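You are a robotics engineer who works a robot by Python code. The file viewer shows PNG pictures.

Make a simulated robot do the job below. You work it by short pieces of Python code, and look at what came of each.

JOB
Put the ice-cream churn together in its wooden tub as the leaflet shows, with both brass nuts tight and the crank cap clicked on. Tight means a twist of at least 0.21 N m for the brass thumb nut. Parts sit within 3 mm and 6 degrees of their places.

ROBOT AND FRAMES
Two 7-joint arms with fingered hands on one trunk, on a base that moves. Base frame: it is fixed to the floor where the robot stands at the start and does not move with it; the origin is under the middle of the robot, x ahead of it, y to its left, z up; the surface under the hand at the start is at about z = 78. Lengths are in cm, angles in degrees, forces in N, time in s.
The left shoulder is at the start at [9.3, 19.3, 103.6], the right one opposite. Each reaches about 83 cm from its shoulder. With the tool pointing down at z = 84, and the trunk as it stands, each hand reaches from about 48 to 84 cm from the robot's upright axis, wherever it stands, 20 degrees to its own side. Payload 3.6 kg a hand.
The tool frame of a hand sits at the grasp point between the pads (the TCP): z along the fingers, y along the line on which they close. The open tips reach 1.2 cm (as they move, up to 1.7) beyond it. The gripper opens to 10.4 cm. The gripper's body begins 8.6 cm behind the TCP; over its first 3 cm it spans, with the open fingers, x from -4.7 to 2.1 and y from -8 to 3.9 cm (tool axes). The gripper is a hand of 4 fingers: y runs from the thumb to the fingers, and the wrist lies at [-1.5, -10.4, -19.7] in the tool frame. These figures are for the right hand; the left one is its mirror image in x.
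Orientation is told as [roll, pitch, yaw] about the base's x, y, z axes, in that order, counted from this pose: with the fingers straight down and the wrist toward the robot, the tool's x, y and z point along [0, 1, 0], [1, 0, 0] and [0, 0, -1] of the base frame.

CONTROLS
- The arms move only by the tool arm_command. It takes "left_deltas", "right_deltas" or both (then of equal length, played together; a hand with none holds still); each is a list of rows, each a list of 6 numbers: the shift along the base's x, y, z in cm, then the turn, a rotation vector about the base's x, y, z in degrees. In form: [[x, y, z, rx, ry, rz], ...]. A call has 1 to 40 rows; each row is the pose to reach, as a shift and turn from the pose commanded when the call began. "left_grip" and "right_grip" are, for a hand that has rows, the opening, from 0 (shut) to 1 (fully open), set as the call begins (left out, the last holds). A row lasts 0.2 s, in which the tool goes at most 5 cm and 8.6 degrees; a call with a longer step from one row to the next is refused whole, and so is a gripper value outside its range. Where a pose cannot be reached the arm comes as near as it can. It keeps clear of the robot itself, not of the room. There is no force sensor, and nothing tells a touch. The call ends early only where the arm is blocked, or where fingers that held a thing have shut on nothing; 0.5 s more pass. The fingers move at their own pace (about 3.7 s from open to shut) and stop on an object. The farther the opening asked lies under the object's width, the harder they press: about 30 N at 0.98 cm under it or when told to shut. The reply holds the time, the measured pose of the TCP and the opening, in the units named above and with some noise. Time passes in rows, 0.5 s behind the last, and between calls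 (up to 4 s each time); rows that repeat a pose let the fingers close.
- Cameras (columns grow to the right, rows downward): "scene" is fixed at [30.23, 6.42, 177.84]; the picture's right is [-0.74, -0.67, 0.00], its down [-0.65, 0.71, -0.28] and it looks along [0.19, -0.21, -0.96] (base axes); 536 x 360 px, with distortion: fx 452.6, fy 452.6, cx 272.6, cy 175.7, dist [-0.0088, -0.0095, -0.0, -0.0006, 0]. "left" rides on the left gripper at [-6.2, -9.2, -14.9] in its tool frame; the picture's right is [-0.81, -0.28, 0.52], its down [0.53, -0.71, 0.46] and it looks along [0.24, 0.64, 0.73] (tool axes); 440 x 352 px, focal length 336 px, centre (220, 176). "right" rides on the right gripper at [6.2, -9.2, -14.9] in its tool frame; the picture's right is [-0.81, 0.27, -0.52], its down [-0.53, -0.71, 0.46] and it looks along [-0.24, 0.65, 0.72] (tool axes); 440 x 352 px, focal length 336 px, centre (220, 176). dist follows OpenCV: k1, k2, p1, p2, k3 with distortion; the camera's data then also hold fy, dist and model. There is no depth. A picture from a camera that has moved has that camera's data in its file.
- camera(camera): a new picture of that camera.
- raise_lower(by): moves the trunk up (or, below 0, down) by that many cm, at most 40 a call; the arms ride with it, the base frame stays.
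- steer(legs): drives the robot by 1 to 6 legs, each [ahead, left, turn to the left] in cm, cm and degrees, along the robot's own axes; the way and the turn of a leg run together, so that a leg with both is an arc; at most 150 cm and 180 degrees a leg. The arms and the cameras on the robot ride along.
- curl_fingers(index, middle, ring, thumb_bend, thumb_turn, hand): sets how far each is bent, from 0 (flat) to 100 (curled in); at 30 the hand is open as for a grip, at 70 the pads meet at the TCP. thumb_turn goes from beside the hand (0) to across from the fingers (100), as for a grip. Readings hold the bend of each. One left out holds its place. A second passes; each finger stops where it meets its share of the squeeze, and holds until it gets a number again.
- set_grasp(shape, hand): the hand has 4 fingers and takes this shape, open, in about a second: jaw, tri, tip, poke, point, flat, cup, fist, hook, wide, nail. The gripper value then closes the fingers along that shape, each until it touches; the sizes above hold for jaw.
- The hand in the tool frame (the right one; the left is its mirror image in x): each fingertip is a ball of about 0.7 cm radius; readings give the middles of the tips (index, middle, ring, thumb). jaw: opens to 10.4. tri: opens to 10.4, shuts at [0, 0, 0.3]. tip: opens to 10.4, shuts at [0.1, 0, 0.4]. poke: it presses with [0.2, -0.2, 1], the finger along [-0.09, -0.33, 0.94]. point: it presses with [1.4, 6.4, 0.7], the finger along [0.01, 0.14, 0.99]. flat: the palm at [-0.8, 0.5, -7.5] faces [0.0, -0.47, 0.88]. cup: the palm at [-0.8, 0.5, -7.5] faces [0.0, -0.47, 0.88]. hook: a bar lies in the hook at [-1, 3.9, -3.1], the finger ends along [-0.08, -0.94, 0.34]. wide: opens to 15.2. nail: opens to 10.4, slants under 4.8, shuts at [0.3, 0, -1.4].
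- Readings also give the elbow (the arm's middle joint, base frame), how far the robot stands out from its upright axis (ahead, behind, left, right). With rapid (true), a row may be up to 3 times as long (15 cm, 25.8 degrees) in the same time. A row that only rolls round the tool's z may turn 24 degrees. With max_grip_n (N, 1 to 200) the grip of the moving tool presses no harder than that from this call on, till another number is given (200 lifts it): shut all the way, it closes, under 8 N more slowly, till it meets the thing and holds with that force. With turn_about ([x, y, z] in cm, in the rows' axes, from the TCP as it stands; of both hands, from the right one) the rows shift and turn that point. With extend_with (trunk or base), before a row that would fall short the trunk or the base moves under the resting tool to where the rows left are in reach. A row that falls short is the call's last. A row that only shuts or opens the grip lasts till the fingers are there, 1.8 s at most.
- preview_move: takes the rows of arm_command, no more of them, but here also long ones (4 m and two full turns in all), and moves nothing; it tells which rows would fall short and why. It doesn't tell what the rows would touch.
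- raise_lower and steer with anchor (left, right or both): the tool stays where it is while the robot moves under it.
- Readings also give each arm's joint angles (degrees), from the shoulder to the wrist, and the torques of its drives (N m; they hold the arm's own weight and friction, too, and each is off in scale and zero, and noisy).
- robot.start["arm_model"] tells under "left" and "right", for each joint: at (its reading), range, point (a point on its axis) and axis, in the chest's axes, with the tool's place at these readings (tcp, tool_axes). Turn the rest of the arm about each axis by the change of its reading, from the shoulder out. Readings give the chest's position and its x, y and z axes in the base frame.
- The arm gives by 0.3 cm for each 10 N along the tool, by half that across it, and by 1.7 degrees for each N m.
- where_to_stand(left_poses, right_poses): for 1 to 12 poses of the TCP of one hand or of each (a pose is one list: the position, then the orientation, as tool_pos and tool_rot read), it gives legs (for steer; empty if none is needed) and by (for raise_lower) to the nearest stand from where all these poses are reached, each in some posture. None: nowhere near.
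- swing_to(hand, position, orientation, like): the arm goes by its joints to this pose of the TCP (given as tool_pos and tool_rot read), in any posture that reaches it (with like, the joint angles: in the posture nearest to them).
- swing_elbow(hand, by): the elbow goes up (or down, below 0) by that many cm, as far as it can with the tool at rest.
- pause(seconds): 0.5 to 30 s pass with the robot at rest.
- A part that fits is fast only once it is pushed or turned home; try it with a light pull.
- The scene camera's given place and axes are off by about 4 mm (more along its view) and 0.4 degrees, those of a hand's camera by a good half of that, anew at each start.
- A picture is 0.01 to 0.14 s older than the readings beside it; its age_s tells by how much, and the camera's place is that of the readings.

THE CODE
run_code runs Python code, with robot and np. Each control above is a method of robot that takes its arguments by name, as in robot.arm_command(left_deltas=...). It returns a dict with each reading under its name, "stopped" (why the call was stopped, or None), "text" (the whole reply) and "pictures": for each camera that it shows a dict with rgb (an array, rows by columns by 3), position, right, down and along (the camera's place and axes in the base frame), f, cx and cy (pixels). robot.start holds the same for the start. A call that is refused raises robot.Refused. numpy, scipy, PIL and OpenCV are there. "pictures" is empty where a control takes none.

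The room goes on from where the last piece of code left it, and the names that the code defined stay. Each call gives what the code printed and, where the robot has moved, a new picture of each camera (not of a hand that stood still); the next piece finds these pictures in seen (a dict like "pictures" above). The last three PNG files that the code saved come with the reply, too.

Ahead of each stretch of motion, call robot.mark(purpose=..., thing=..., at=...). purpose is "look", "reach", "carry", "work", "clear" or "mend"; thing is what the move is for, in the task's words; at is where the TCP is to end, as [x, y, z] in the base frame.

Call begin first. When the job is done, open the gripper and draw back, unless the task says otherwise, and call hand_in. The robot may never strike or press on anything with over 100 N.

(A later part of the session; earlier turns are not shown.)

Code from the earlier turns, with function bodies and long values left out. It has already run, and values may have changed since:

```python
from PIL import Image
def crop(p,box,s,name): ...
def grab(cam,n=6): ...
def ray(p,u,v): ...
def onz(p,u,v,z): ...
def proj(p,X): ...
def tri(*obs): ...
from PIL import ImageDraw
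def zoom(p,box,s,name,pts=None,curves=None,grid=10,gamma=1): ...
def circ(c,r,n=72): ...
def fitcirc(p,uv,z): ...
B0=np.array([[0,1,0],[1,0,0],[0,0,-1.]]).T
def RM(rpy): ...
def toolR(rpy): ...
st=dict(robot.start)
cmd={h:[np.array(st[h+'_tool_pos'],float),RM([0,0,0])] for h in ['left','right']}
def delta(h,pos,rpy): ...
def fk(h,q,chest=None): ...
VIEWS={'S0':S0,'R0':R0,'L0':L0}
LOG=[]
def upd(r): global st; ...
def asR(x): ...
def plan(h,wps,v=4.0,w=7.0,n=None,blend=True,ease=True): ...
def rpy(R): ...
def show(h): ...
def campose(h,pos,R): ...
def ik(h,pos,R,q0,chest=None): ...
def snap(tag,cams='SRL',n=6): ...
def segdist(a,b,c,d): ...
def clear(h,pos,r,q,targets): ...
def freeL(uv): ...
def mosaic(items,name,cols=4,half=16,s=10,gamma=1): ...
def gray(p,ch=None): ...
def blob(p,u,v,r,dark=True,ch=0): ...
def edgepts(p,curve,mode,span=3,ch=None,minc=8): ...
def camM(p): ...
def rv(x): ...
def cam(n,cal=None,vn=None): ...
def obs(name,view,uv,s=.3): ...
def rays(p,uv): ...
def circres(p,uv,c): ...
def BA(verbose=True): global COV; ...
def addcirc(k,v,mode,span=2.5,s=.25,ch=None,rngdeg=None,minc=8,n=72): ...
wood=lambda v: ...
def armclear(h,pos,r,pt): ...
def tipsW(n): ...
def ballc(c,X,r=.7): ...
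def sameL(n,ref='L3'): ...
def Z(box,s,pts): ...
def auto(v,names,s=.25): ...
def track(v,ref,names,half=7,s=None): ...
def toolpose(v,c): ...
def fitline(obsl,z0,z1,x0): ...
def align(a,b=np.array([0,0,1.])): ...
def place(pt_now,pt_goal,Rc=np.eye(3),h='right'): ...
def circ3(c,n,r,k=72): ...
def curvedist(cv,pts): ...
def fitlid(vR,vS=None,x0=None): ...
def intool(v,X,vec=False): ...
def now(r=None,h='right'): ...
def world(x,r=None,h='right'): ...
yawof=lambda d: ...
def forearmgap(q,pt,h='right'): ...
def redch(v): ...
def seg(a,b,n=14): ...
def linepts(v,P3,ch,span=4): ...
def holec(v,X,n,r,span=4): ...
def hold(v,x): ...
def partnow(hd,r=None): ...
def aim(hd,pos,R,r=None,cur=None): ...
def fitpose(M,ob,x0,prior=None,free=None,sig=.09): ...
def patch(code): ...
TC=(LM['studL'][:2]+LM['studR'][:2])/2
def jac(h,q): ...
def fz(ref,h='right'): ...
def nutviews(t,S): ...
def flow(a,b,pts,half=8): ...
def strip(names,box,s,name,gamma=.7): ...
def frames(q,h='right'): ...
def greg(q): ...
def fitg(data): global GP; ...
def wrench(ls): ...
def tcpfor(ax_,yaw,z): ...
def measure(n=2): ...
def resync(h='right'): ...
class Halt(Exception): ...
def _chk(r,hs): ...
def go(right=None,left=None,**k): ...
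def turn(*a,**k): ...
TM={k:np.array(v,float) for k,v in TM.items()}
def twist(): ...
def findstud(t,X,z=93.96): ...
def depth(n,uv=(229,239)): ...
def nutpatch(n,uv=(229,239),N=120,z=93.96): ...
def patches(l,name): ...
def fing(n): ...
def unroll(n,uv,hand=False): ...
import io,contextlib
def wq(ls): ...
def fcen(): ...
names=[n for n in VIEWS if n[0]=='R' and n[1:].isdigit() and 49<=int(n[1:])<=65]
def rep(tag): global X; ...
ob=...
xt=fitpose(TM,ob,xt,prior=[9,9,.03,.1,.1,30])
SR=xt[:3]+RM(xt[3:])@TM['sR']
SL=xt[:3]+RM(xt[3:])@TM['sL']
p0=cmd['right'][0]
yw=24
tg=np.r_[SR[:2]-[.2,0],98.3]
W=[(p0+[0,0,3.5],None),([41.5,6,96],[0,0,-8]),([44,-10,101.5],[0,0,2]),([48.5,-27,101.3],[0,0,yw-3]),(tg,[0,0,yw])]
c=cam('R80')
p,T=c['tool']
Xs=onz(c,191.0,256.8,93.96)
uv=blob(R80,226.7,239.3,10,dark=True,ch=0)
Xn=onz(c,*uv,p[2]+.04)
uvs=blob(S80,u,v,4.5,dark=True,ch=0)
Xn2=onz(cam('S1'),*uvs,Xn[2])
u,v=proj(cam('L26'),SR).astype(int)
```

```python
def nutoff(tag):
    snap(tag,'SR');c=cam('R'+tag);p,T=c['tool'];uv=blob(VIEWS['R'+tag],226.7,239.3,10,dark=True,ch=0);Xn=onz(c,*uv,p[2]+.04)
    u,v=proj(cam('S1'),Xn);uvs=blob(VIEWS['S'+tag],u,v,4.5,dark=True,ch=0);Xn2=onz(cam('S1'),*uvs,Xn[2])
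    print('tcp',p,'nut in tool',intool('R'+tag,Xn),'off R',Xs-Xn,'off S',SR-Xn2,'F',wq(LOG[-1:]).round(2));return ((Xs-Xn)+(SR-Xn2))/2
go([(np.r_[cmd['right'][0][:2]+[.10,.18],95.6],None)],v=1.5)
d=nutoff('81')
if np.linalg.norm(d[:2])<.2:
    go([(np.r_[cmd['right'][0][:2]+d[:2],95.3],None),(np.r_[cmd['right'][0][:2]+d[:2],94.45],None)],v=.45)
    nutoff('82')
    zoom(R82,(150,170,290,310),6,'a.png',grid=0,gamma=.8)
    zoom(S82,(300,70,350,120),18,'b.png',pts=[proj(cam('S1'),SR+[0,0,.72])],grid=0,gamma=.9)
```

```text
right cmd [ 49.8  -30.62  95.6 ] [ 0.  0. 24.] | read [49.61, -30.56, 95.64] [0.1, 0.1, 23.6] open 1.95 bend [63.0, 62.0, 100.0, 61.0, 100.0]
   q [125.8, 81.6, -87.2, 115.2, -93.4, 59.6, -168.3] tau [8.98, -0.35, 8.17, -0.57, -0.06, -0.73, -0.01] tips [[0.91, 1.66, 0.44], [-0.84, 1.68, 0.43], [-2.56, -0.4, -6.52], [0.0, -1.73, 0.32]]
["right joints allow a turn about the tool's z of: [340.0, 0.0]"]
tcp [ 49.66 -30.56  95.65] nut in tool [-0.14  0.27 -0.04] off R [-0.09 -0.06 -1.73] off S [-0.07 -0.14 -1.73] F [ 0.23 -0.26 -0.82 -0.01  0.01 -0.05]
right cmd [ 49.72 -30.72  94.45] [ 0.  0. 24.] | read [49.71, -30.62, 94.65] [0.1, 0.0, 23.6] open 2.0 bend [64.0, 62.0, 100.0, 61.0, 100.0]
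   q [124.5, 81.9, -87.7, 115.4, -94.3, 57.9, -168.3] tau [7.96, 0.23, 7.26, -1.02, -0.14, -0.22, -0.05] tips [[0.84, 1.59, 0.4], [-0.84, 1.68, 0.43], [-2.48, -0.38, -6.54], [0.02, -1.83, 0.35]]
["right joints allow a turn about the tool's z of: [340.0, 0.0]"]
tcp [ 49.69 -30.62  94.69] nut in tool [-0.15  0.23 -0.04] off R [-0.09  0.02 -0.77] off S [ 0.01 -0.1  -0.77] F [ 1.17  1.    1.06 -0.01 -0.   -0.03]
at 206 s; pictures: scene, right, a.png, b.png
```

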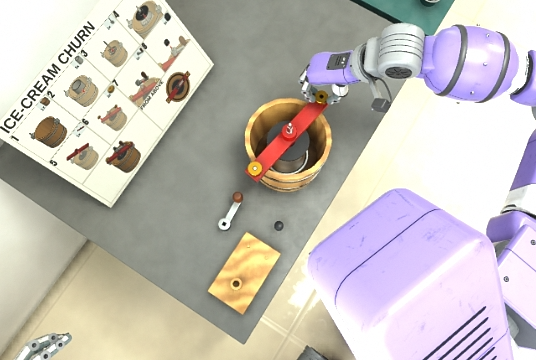

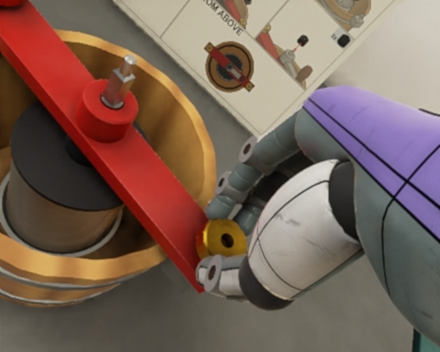

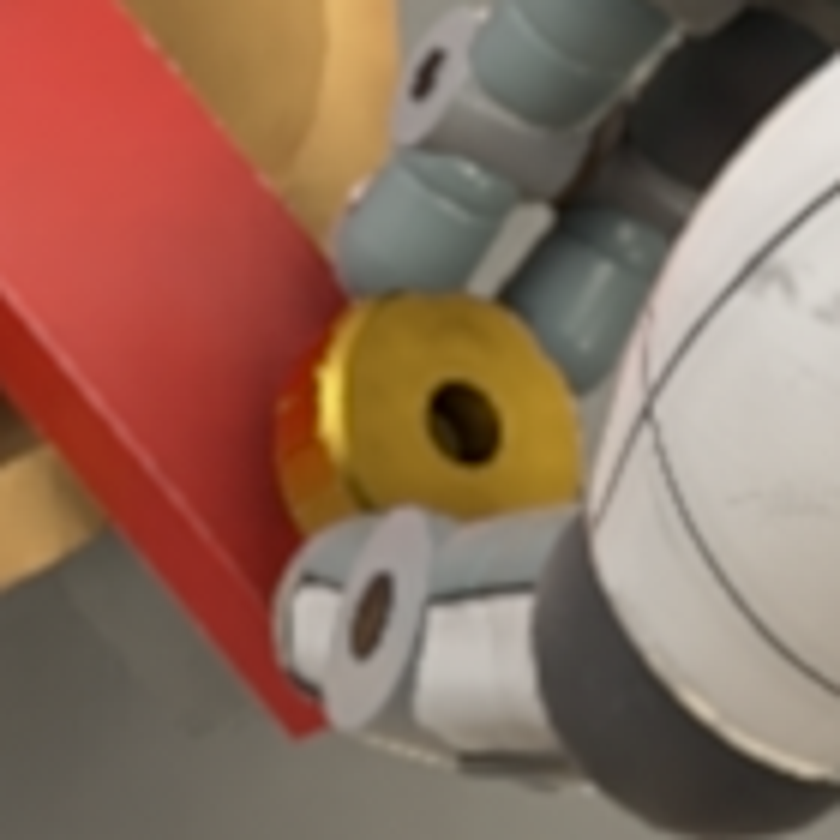

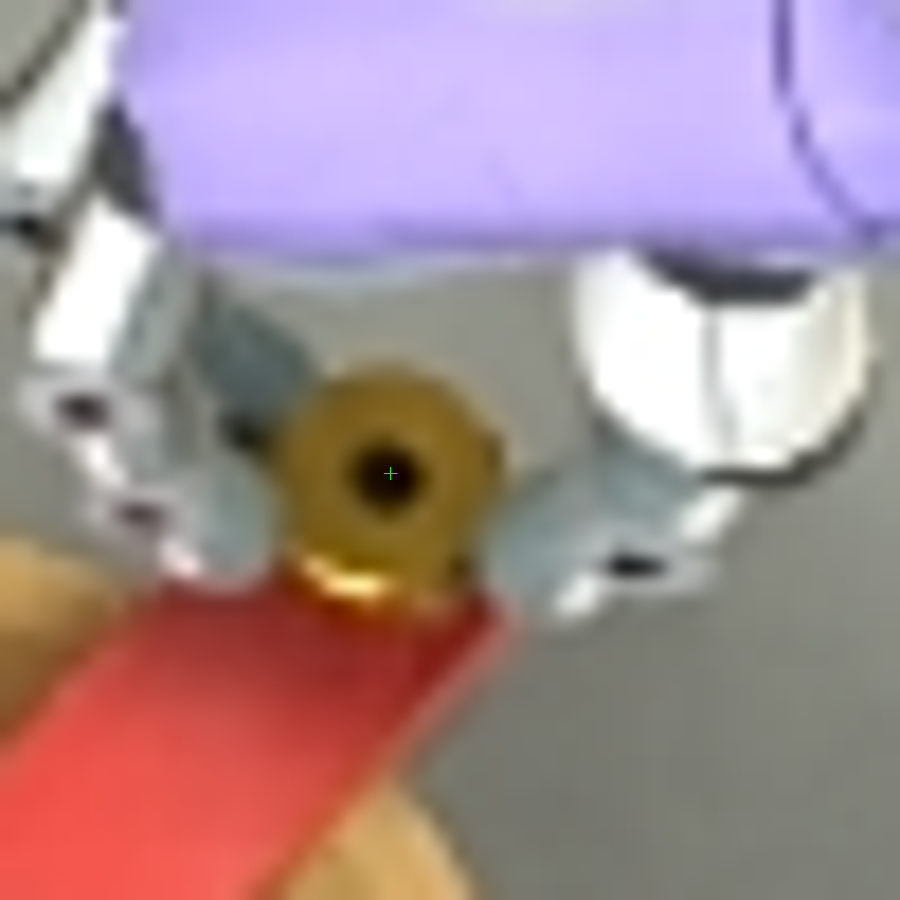

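```python
nP=[-.1,0.02,-.1]
for a in(-300,-320,-335): turn(a,nP,dz=-.2,step=18,preview=True)
```

```text
every row is in reach
every row is in reach
every row is in reach
at 206 s; pictures: scene
```

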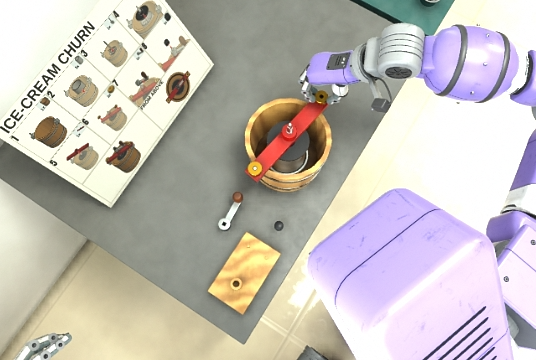

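```python
robot.mark(purpose='work',thing='second brass nut',at=[49.7,-30.7,93.9])
go([(cmd['right'][0]+[0,.03,-.2],None)],quiet=True)
print(wq(LOG[-1:]).round(2))
turn(-335,nP,dz=-.05,step=18)
def nut2(tag):
    snap(tag,'SR');c=cam('R'+tag);p,T=c['tool'];w=wq(LOG[-1:])
    print('tcp',p,fcen(),'tips',np.array(st['right_fingertips'])[[0,1,3]].tolist(),'F',w.round(2))
    a=zoom(VIEWS['R'+tag],(180,195,270,285),6,None,grid=0,gamma=.8);b=zoom(VIEWS['S'+tag],(300,72,345,117),12,None,pts=[proj(cam('S1'),SR+[0,0,.5])],grid=0,gamma=.9)
    M=Image.new('RGB',(1084,540));M.paste(a,(0,0));M.paste(b,(544,0));return M
nut2('83').save('a.png')
```

```text
["right joints allow a turn about the tool's z of: [350.0, 0.0]"]
[-0.46  0.78  4.6   0.03  0.01  0.17]
right cmd [ 49.69 -30.73  94.2 ] [ 0.  0. 49.] | read [49.69, -30.66, 94.5] [0.0, -0.1, 48.9] open 1.84 bend [64.0, 63.0, 100.0, 62.0, 100.0]
   q [150.1, 77.6, -118.3, 104.3, -67.0, 54.8, 150.4] tau [8.45, -4.69, 5.48, -0.73, -0.02, -0.27, -0.03] tips [[0.93, 1.54, 0.38], [-0.88, 1.63, 0.4], [-2.48, -0.38, -6.54], [0.02, -1.83, 0.35]]
["right joints allow a turn about the tool's z of: [10.0, -330.0]"]
tcp [ 49.71 -30.73  94.46] (array([-0.05, -0.  ]), 1.83) tips [[0.93, 1.54, 0.38], [-0.88, 1.63, 0.4], [0.02, -1.83, 0.35]] F [-0.6  -0.53  5.04  0.    0.01 -0.  ]
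at 212 s; pictures: scene, right, a.png
```

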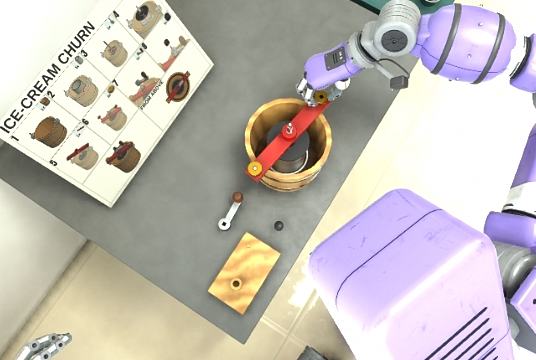

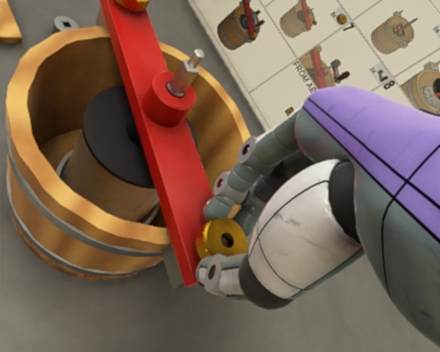

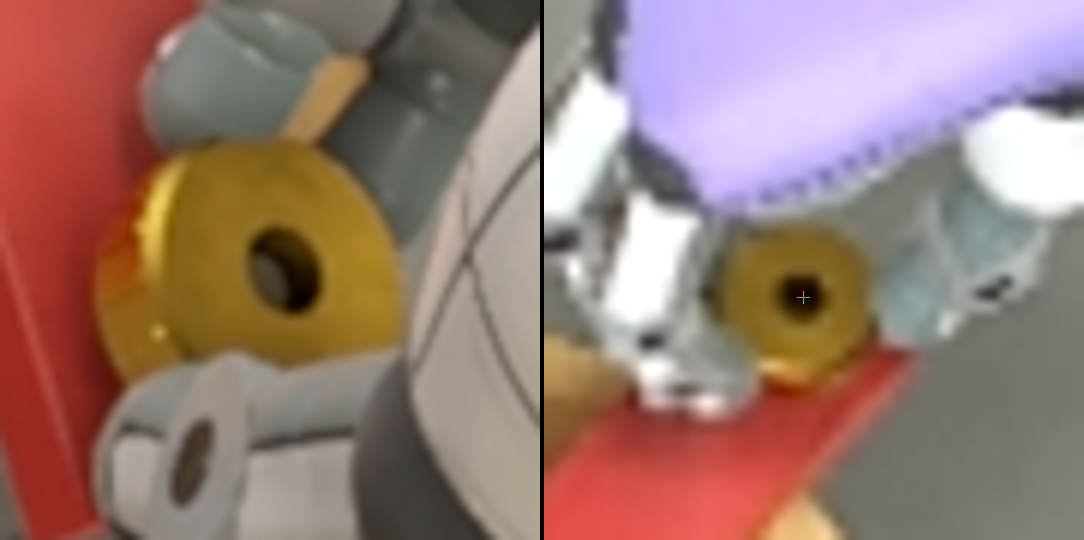

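```python
def regrip(dz=0,back=335,g=0.0,f=14,shift=(0,0,0)):
    go([(None,None)],right_grip=0.36,quiet=True)
    turn(back,nP,dz=dz,step=22,shift=shift)
    go([(None,None)],right_grip=g,max_grip_n=f,quiet=True)
    print('gripped',st['right_opening'],fcen(),wq(LOG[-1:]).round(2))
regrip(dz=.1,g=0.13)
a=nut2('84')
assert abs(fcen()[0][0])<.3 and 1.6<st['right_opening']<2.4
turn(-335,nP,dz=-.12,step=18)
b=nut2('85')
M=Image.new('RGB',(1084,1084));M.paste(a,(0,0));M.paste(b,(0,544));M.save('a.png')
```

```text
["right joints allow a turn about the tool's z of: [10.0, -330.0]"]
right cmd [ 49.72 -30.69  94.3 ] [ 0.  0. 24.] | read [49.73, -30.71, 94.38] [0.3, -0.2, 23.9] open 3.68 bend [56.0, 55.0, 95.0, 56.0, 100.0]
   q [145.9, 81.3, -112.3, 115.0, -92.5, 53.4, -168.7] tau [9.7, -3.86, 7.85, -0.55, -0.03, -0.47, 0.0] tips [[0.88, 2.63, 0.36], [-0.94, 2.69, 0.39], [-2.52, -0.68, -5.62], [-0.1, -2.7, 0.32]]
["right joints allow a turn about the tool's z of: [350.0, 0.0]"]
["right joints allow a turn about the tool's z of: [350.0, 0.0]"]
gripped 2.37 (array([-0.09,  0.05]), 1.83) [-1.98 -1.42 -0.84  0.01 -0.01 -0.09]
tcp [ 49.72 -30.78  94.31] (array([-0.09,  0.05]), 1.83) tips [[0.73, 1.69, 0.27], [-0.82, 1.73, 0.26], [0.0, -1.78, 0.2]] F [-1.98 -1.42 -0.84  0.01 -0.01 -0.09]
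right cmd [ 49.69 -30.73  94.18] [ 0.  0. 49.] | read [49.57, -30.71, 94.05] [0.1, 0.3, 48.9] open 2.34 bend [63.0, 63.0, 100.0, 62.0, 100.0]
   q [149.1, 77.8, -117.2, 104.4, -67.6, 55.1, 150.6] tau [9.62, -5.19, 7.37, -0.18, 0.57, -0.3, 0.11] tips [[0.91, 1.69, 0.29], [-0.82, 1.73, 0.26], [-2.46, -0.39, -6.59], [0.14, -1.73, 0.2]]
["right joints allow a turn about the tool's z of: [10.0, -330.0]"]
tcp [ 49.61 -30.83  94.11] (array([0.01, 0.1 ]), 1.83) tips [[0.91, 1.69, 0.29], [-0.82, 1.73, 0.26], [0.14, -1.73, 0.2]] F [ 1.51 -1.49  0.26  0.01 -0.    0.02]
at 223 s; pictures: scene, right, a.png
```

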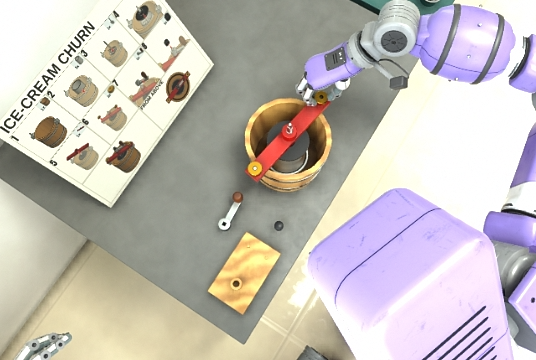

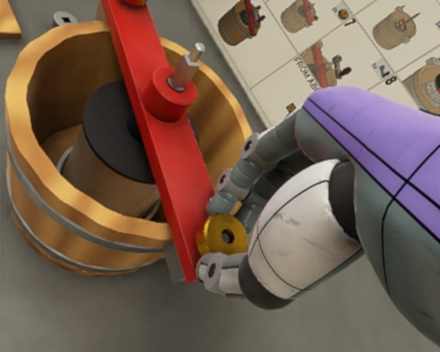

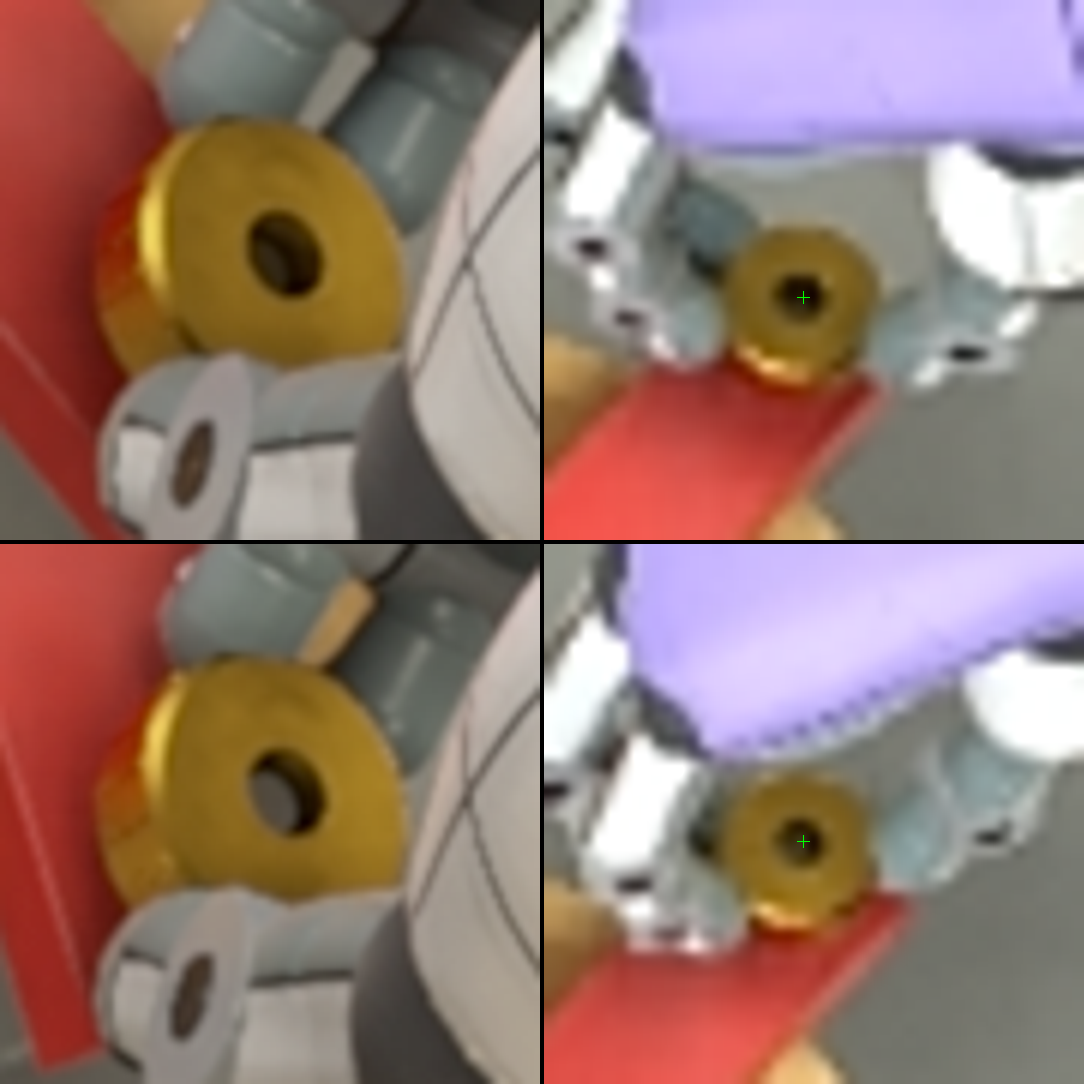

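```python
regrip(dz=.02,g=0.13)
assert abs(fcen()[0][0])<.3 and 1.6<st['right_opening']<2.55
turn(-335,nP,dz=-.11,step=18)
nut2('86').save('a.png')
names=[n for n in VIEWS if n[0]=='R' and n[1:].isdigit() and 36<=int(n[1:])<=49]
print([(n,np.round(VIEWS[n]['read'][0][2],2),round(VIEWS[n]['read'][1][2])) for n in names])
names+=['R83','R85','R86']
M=Image.new('RGB',(6*200,200*((len(names)+5)//6)))
for k,n in enumerate(names):
    im=zoom(VIEWS[n],(208,218,248,258),5,None,grid=0,gamma=.7);ImageDraw.Draw(im).text((2,2),n,fill=(255,0,0));M.paste(im,(k%6*200,k//6*200))
M.save('b.png')
```

```text
["right joints allow a turn about the tool's z of: [10.0, -330.0]"]
right cmd [ 49.72 -30.69  94.2 ] [ 0.  0. 24.] | read [49.71, -30.67, 94.25] [0.1, 0.0, 24.2] open 3.87 bend [56.0, 56.0, 95.0, 55.0, 100.0]
   q [145.5, 81.4, -111.9, 115.3, -92.9, 53.6, -168.5] tau [8.54, -4.15, 7.78, -0.71, -0.03, -0.71, 0.0] tips [[0.9, 2.49, 0.32], [-0.91, 2.5, 0.28], [-2.45, -0.67, -5.55], [-0.03, -2.74, 0.29]]
["right joints allow a turn about the tool's z of: [350.0, 0.0]"]
["right joints allow a turn about the tool's z of: [350.0, 0.0]"]
gripped 2.59 (array([0.06, 0.08]), 1.93) [-1.69 -1.73  0.13  0.02 -0.02 -0.04]
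Traceback (most recent call last):
  File "code110", line 3, in <module>
    assert abs(fcen()[0][0])<.3 and 1.6<st['right_opening']<2.55
           ^^^^^^^^^^^^^^^^^^^^^^^^^^^^^^^^^^^^^^^^^^^^^^^^^^^^^
AssertionError
at 230 s; pictures: scene, right
```

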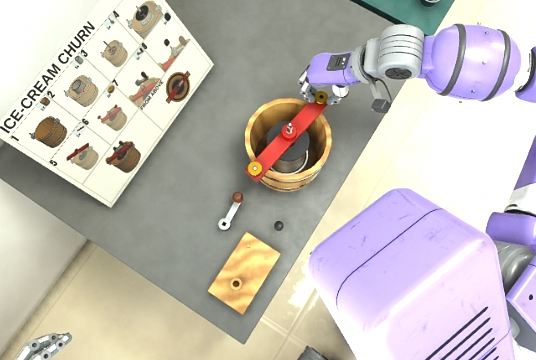

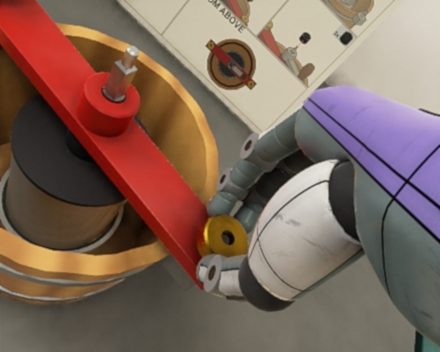

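```python
turn(-335,nP,dz=-.11,step=18)
nut2('86').save('a.png')
names=[n for n in VIEWS if n[0]=='R' and n[1:].isdigit() and 36<=int(n[1:])<=49]
print([(n,np.round(VIEWS[n]['read'][0][2],2),round(VIEWS[n]['read'][1][2])) for n in names])
names+=['R83','R85','R86']
def holes(names):
    M=Image.new('RGB',(6*200,200*((len(names)+5)//6)))
    for k,n in enumerate(names):
        im=zoom(VIEWS[n],(208,218,248,258),5,None,grid=0,gamma=.7);ImageDraw.Draw(im).text((2,2),n,fill=(255,0,0));M.paste(im,(k%6*200,k//6*200))
    M.save('b.png')
holes(names)
```

```text
right cmd [ 49.69 -30.73  94.09] [ 0.  0. 49.] | read [49.8, -30.81, 93.94] [0.0, 0.3, 48.9] open 2.16 bend [63.0, 63.0, 100.0, 62.0, 100.0]
   q [148.9, 77.6, -117.2, 104.2, -67.4, 54.9, 150.4] tau [10.32, -5.28, 7.98, -0.98, 0.49, -0.85, 0.09] tips [[0.78, 1.66, 0.32], [-0.8, 1.74, 0.26], [-2.54, -0.49, -6.63], [0.06, -1.8, 0.21]]
["right joints allow a turn about the tool's z of: [10.0, -330.0]"]
tcp [ 49.73 -30.82  94.04] (array([-0.09,  0.04]), 1.84) tips [[0.78, 1.66, 0.32], [-0.8, 1.74, 0.26], [0.06, -1.8, 0.21]] F [-0.84 -1.59 -0.49 -0.01 -0.    0.04]
[('R36', np.float64(94.09), 43), ('R37', np.float64(93.97), -137), ('R38', np.float64(94.06), 68), ('R39', np.float64(94.16), 43), ('R40', np.float64(94.08), -137), ('R41', np.float64(93.86), 68), ('R42', np.float64(94.03), 43), ('R43', np.float64(94.08), -37), ('R44', np.float64(94.01), -117), ('R45', np.float64(93.89), 163), ('R46', np.float64(93.75), 83), ('R47', np.float64(93.91), 43), ('R48', np.float64(94.08), -65), ('R49', np.float64(93.86), -90)]
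at 235 s; pictures: scene, right, a.png, b.png
```

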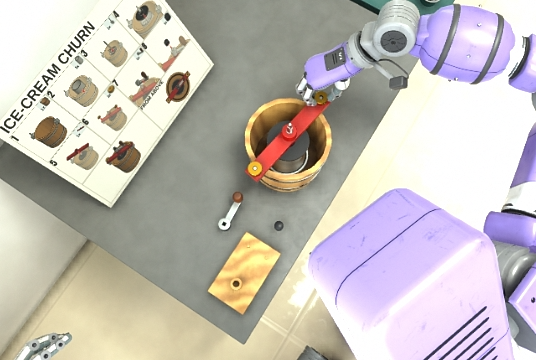

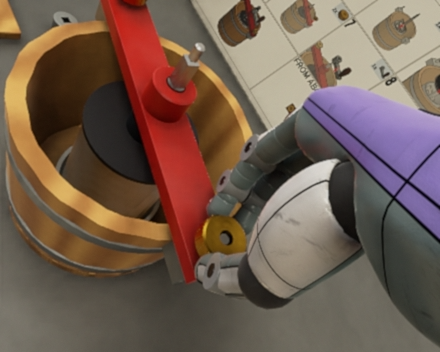

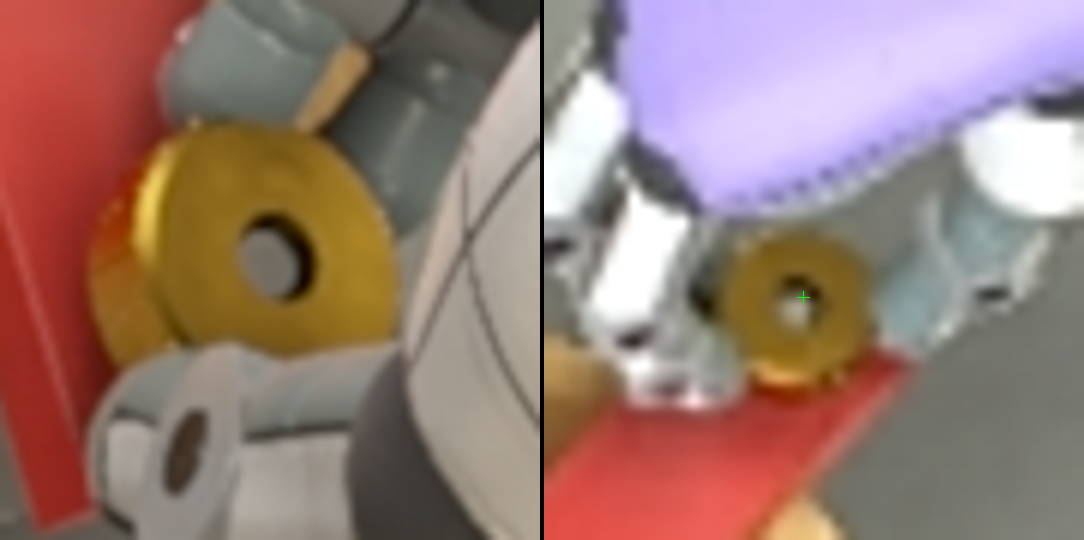

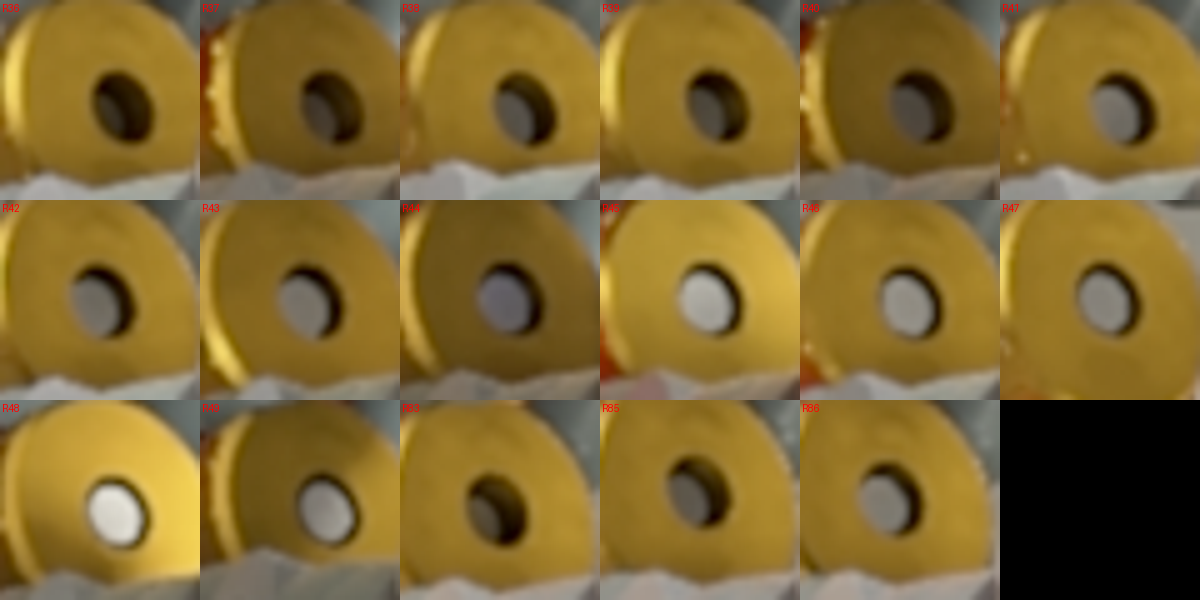

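```python
for n in ['R38','R39','R40','R41','R42','R43','R44','R45','R46','R47','R48','R49','R85','R86']:
    try: print(n,depth(n,(227,238)))
    except Exception as e: print(n,e)
```

```text
R38 (0.282, -0.013)
R39 (0.297, 0.027)
R40 (0.236, -0.029)
R41 (0.174, -0.021)
R42 (0.189, -0.006)
R43 (0.158, 0.007)
R44 (0.153, -0.014)
R45 (0.11, -0.012)
R46 (0.087, 0.004)
R47 (0.088, 0.005)
R48 (0.053, -0.004)
R49 (0.029, 0.051)
R85 (0.281, 0.005)
R86 (0.167, 0.001)
at 235 s; pictures: none, as the robot has not moved
```

```python
regrip(dz=.03,g=0.13)
assert abs(fcen()[0][0])<.3 and fcen()[1]<2.0
turn(-335,nP,dz=-.11,step=18)
nut2('87').save('a.png');print(depth('R87',(227,238)))
```

```text
["right joints allow a turn about the tool's z of: [10.0, -330.0]"]
right cmd [ 49.72 -30.69  94.12] [ 0.  0. 24.] | read [49.76, -30.55, 94.18] [-0.2, 0.0, 24.0] open 3.66 bend [56.0, 56.0, 95.0, 56.0, 100.0]
   q [143.7, 81.3, -109.7, 115.5, -93.6, 54.1, -168.0] tau [9.27, -4.29, 7.98, -0.93, 0.0, -0.44, 0.02] tips [[0.91, 2.51, 0.45], [-0.91, 2.46, 0.28], [-2.45, -0.71, -5.52], [-0.02, -2.69, 0.31]]
["right joints allow a turn about the tool's z of: [340.0, 0.0]"]
["right joints allow a turn about the tool's z of: [340.0, 0.0]"]
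gripped 1.98 (array([-0.12, -0.02]), 1.9) [-1.26  0.4  -1.5  -0.    0.01 -0.03]
right cmd [ 49.69 -30.73  94.01] [ 0.  0. 49.] | read [49.53, -30.68, 93.9] [-0.1, -0.2, 48.8] open 1.92 bend [63.0, 62.0, 100.0, 62.0, 100.0]
   q [149.9, 77.9, -118.7, 104.8, -67.5, 54.0, 150.6] tau [10.53, -4.76, 7.88, -1.25, 0.13, -0.87, 0.05] tips [[0.93, 1.57, 0.32], [-0.88, 1.69, 0.42], [-2.61, -0.39, -6.48], [0.07, -1.83, 0.25]]
["right joints allow a turn about the tool's z of: [10.0, -330.0]"]
tcp [ 49.56 -30.66  93.96] (array([-0.08,  0.02]), 1.85) tips [[0.93, 1.57, 0.32], [-0.88, 1.69, 0.42], [0.07, -1.83, 0.25]] F [-1.33 -0.01 -0.44  0.    0.01  0.07]
(0.085, -0.002)
at 246 s; pictures: scene, a.png
```

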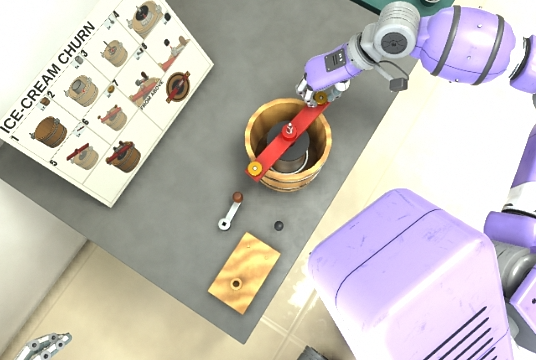

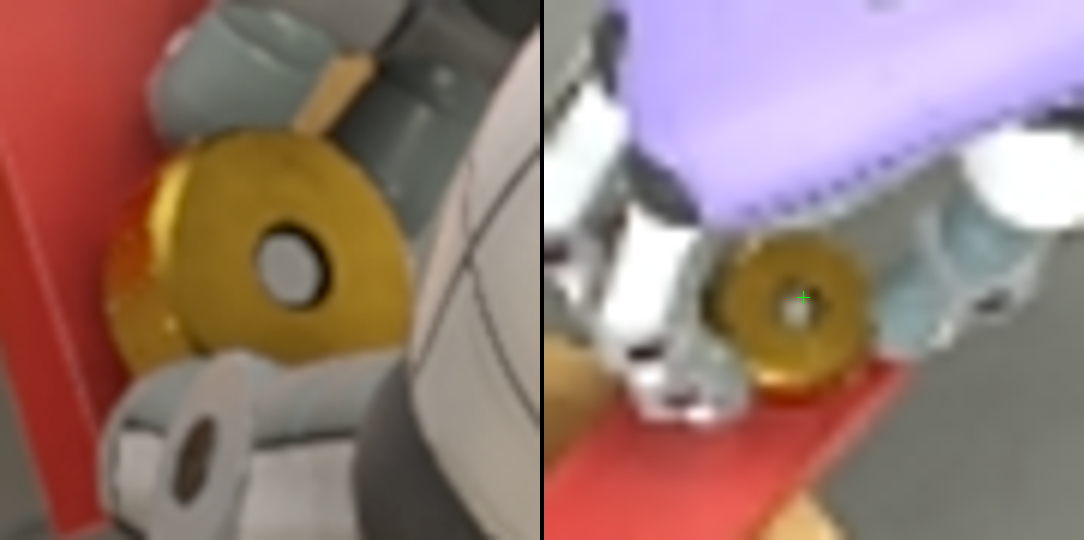

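```python
go([(None,None)],right_grip=0.36,quiet=True)
Tn=toolR([0,0,-91])
turn(220,nP,dz=-.07,step=22,shift=Tn@np.array([-.15,0,0]))
X=world([0,.27,0]);X=findstud('88',X);rep('88')
zoom(R88,(130,150,330,340),5,'a.png',grid=0,gamma=.8)
```

```text
["right joints allow a turn about the tool's z of: [10.0, -330.0]"]
right cmd [ 49.73 -30.76  93.94] [  0.   0. -91.] | read [49.58, -30.73, 93.87] [0.1, 0.2, -90.9] open 3.62 bend [55.0, 56.0, 95.0, 56.0, 100.0]
   q [148.8, 47.8, -121.8, 107.0, -97.5, 104.4, -36.7] tau [12.37, -2.33, 6.5, -1.84, -0.41, 0.57, 0.06] tips [[0.77, 2.6, 0.43], [-0.81, 2.6, 0.4], [-2.45, -0.67, -5.51], [0.04, -2.67, 0.28]]
["right joints allow a turn about the tool's z of: [230.0, -110.0]"]
[225.1 238.2] [ 49.58 -31.02  93.96] [-0.01  0.27 -0.06]
[225.1 238.2] [ 49.58 -31.02  93.96] [-0.01  0.27 -0.06]
  tips [[0.77, 2.6, 0.43], [-0.81, 2.6, 0.4], [0.04, -2.67, 0.28]] op 3.62 (array([-0.02,  0.02]), 2.69) Ftool [ 0.   0.1 -0.6] Mz 0.06 fing [207.47 287.3  225.79 170.63]
at 251 s; pictures: scene, right, a.png
```

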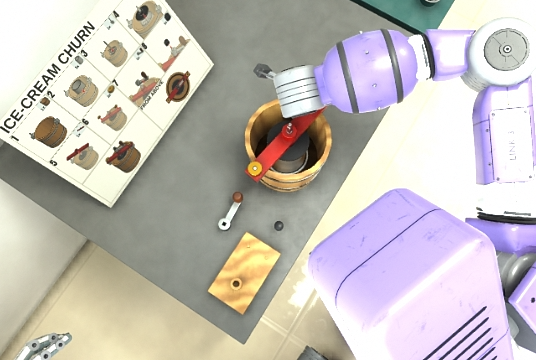

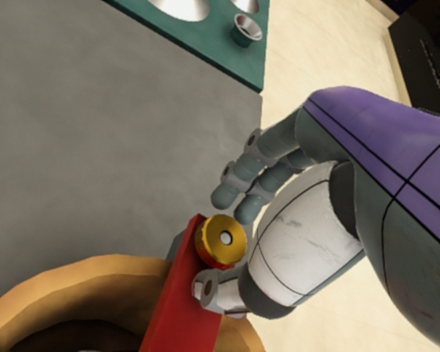

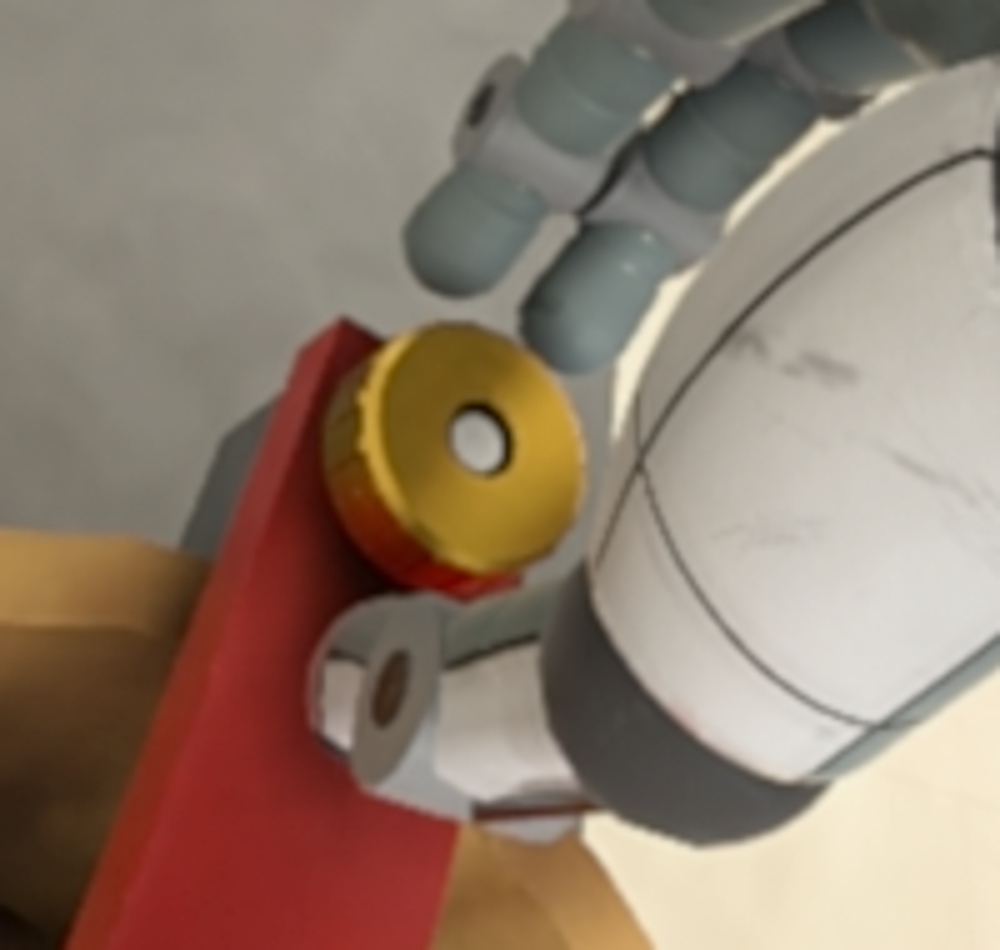

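```python
def rep(tag):
    global X
    w=wq(LOG[-1:]);T=cmd['right'][1]@B0
    with contextlib.redirect_stdout(io.StringIO()): X=findstud(tag,world([-.05,.27,0]))
    x=intool('R'+tag,X);f=fing('R'+tag)
    try: dp=depth('R'+tag,proj(cam('R'+tag),X))[0]
    except Exception: dp=None
    print(tag,'yaw',round(rpy(cmd['right'][1])[2]),'X',X[:2],'tool',x,'tips',np.array(st['right_fingertips'])[[0,1,3],0].tolist(),'op',st['right_opening'],'Ft',(T.T@w[:3]).round(1),'Mz %.2f'%w[5],'fing',f,'depth',dp)
    return x,w[5],f
def qturn(*a,**k):
    with contextlib.redirect_stdout(io.StringIO()): return turn(*a,**k)
go([(None,None)],right_grip=0.12,max_grip_n=28,quiet=True)
x,mz,f0=rep('89');K=90
for ang in (-24,-24,-16,-16,-14,-14):
    qturn(ang,[0,0.02,-.1],step=12 if ang<-16 else 16)
    x,mz,f=rep(str(K));K+=1
    if mz>.15 or f[0]-f0[0]>3.2 or abs(x[0])>.27 or abs(st['right_fingertips'][3][0])>.28: break
zoom(VIEWS['R%d'%(K-1)],(130,150,330,340),5,'a.png',grid=0,gamma=.8)
```

```text
["right joints allow a turn about the tool's z of: [230.0, -110.0]"]
89 yaw -91 X [ 49.63 -31.06] tool [ 0.08  0.36 -0.15] tips [0.74, -0.89, -0.11] op 1.94 Ft [-2.6 -2.2  1.8] Mz 0.02 fing [214.1  268.98 221.77 179.23] depth 0.078
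90 yaw -115 X [ 49.59 -30.89] tool [ 0.06  0.32 -0.09] tips [0.89, -0.84, -0.15] op 1.87 Ft [-2.3 -2.1  2.9] Mz -0.00 fing [214.89 270.85 220.8  180.14] depth 0.08
91 yaw -139 X [ 49.45 -30.78] tool [ 0.06  0.34 -0.06] tips [0.89, -0.9, -0.13] op 1.87 Ft [-4.6 -2.6  2.1] Mz 0.13 fing [214.13 270.53 221.   180.44] depth 0.078
92 yaw -155 X [ 49.46 -30.77] tool [ 0.04  0.35 -0.04] tips [0.89, -0.9, -0.21] op 1.87 Ft [-5.2 -2.5  4.2] Mz 0.07 fing [214.56 270.87 221.4  180.62] depth 0.081
93 yaw -171 X [ 49.46 -30.67] tool [ 0.1   0.35 -0.05] tips [0.89, -0.9, -0.13] op 1.88 Ft [-6.3 -2.   3.8] Mz 0.15 fing [213.05 269.83 224.32 181.61] depth 0.071
94 yaw 175 X [ 49.46 -30.62] tool [ 0.12  0.33 -0.06] tips [0.89, -0.9, -0.03] op 1.88 Ft [-5.8 -3.5  3.6] Mz 0.02 fing [212.29 269.75 224.55 181.86] depth 0.071
95 yaw 161 X [ 49.49 -30.59] tool [ 0.17  0.29 -0.14] tips [0.89, -0.9, -0.03] op 1.87 Ft [-6.5 -2.3  2.5] Mz 0.06 fing [212.38 269.55 224.22 181.77] depth 0.06
at 256 s; pictures: scene, right, a.png
```

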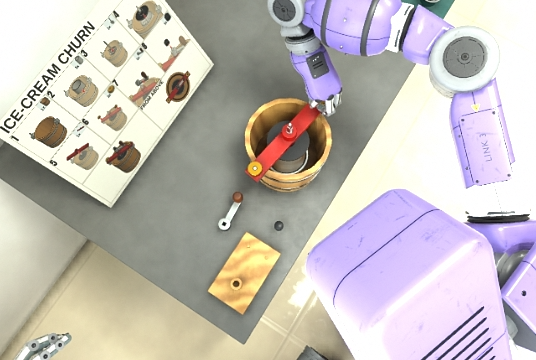

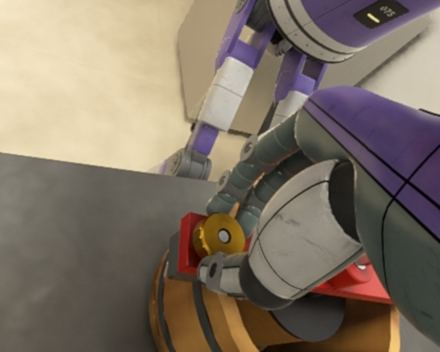

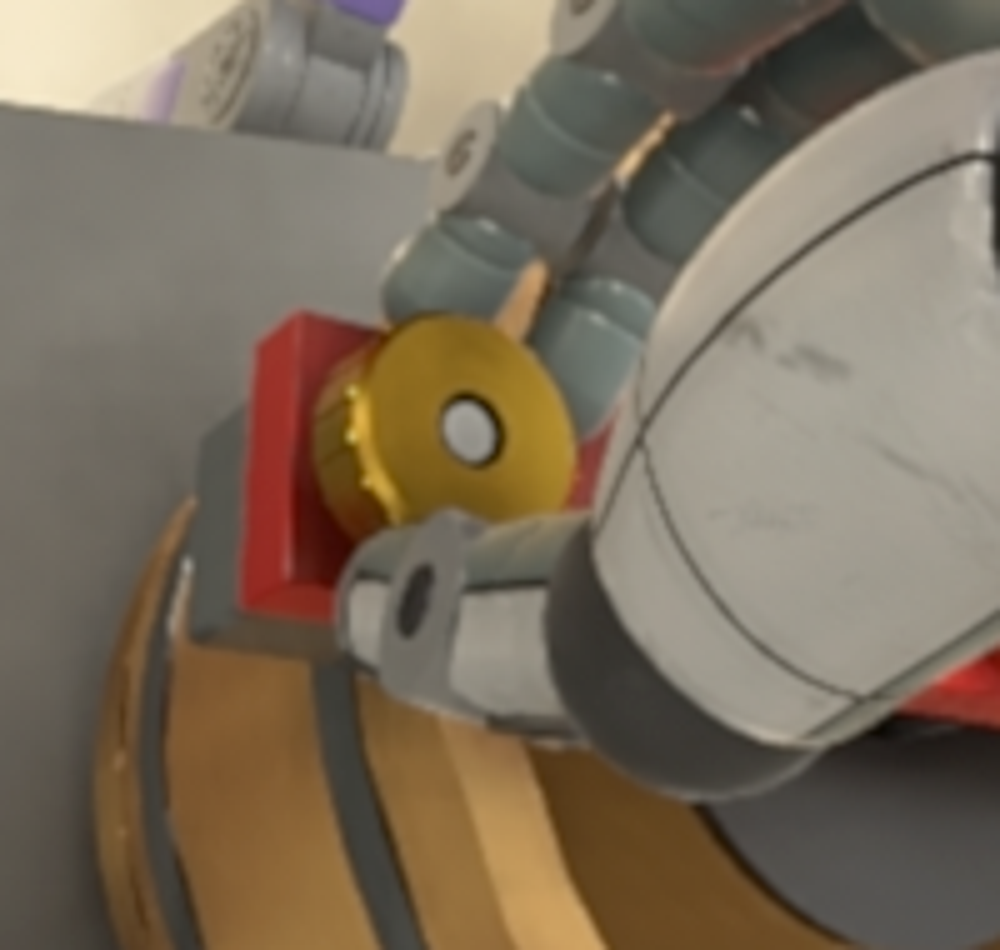

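```python
f0=f.copy()
for k in range(4):
    w=wq(LOG[-1:]);sh=np.clip(w[:3]*.02,-.13,.13);sh[2]=0
    qturn(-14,[0.1,0.02,-.1],step=16,shift=sh)
    x,mz,f=rep(str(K));K+=1
    if mz>.17 or f[0]-f0[0]>3.4 or abs(x[0])>.3 or abs(st['right_fingertips'][3][0])>.28: break
zoom(VIEWS['R%d'%(K-1)],(130,150,330,340),5,'a.png',grid=0,gamma=.8)
def rolls(names,hand=True):
    ims=[unroll(n,(224,237),hand) for n in names]
    M=Image.new('RGB',(ims[0].width,sum(i.height+3 for i in ims)))
    for k,i in enumerate(ims): M.paste(i,(0,k*(i.height+3)))
    M.save('b.png')
rolls(['R%d'%k for k in range(88,K)])
```

```text
96 yaw 147 X [ 49.49 -30.46] tool [ 0.17  0.33 -0.1 ] tips [0.89, -0.9, -0.03] op 1.88 Ft [-3.9 -2.   1.3] Mz 0.07 fing [211.56 269.17 221.3  180.21] depth 0.057
97 yaw 133 X [ 49.61 -30.5 ] tool [ 0.16  0.32 -0.11] tips [0.89, -0.9, -0.03] op 1.87 Ft [-3.4 -1.2  1.8] Mz 0.07 fing [212.68 269.7  215.34 178.17] depth 0.055
98 yaw 119 X [ 49.55 -30.44] tool [ 0.15  0.38 -0.05] tips [0.89, -0.9, -0.14] op 1.87 Ft [-2.4 -0.3  2.8] Mz 0.04 fing [212.9  269.73 216.12 179.99] depth 0.054
99 yaw 105 X [ 49.7  -30.45] tool [ 0.15  0.39 -0.07] tips [0.78, -0.9, -0.27] op 1.99 Ft [ 1.2 -0.4  2.7] Mz 0.12 fing [214.04 270.38 219.82 180.72] depth 0.055
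at 259 s; pictures: scene, right, a.png, b.png
```

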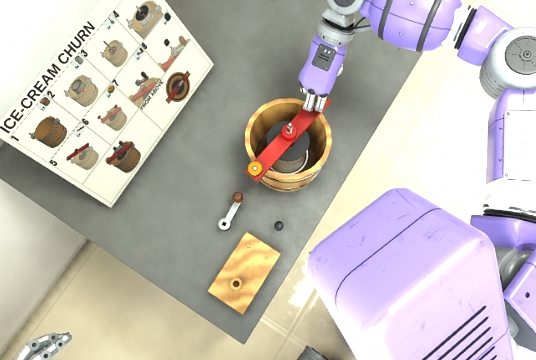

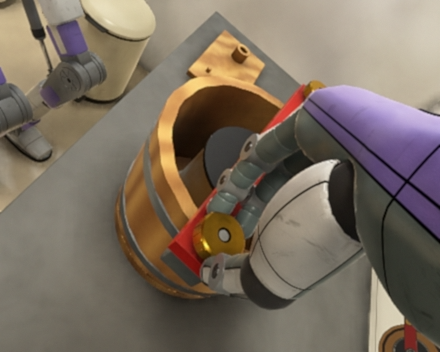

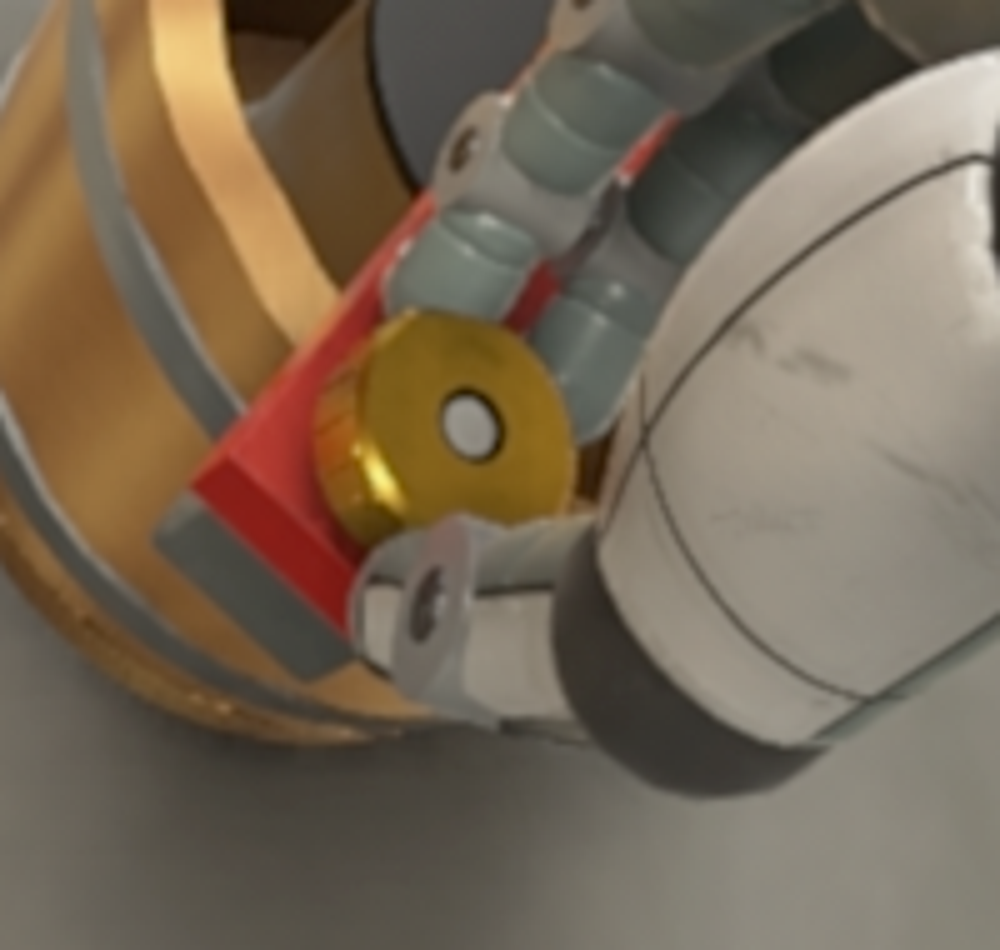

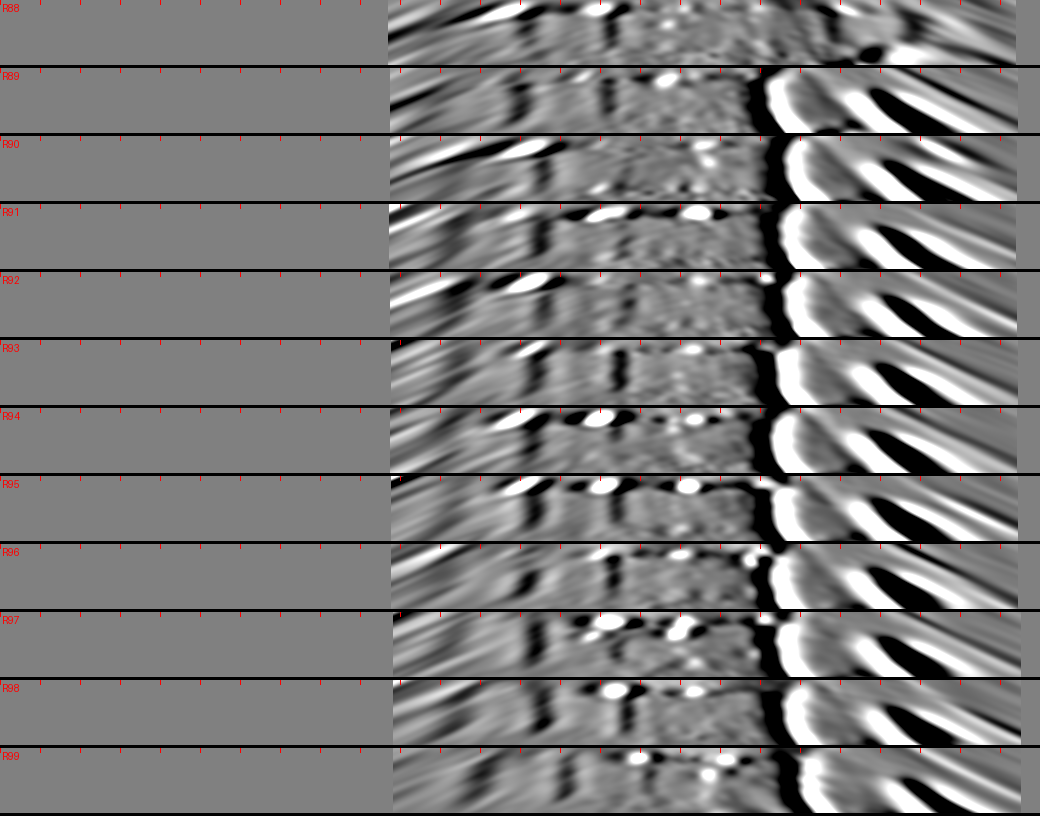

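```python
qturn(-12,[0.1,0.02,-.1],step=16,shift=(cmd['right'][1]@B0)@np.array([.06,0,0]))
x,mz,f=rep(str(K));K+=1
zoom(VIEWS['R%d'%(K-1)],(130,150,330,340),5,'a.png',grid=0,gamma=.8)
rolls(['R%d'%k for k in range(96,K)])
```

```text
100 yaw 93 X [ 49.66 -30.47] tool [ 0.07  0.31 -0.12] tips [0.97, -0.9, -0.27] op 1.9 Ft [ 1.5 -2.9  1.6] Mz 0.23 fing [214.2  270.26 216.18 178.88] depth 0.05
at 259 s; pictures: scene, right, a.png, b.png
```

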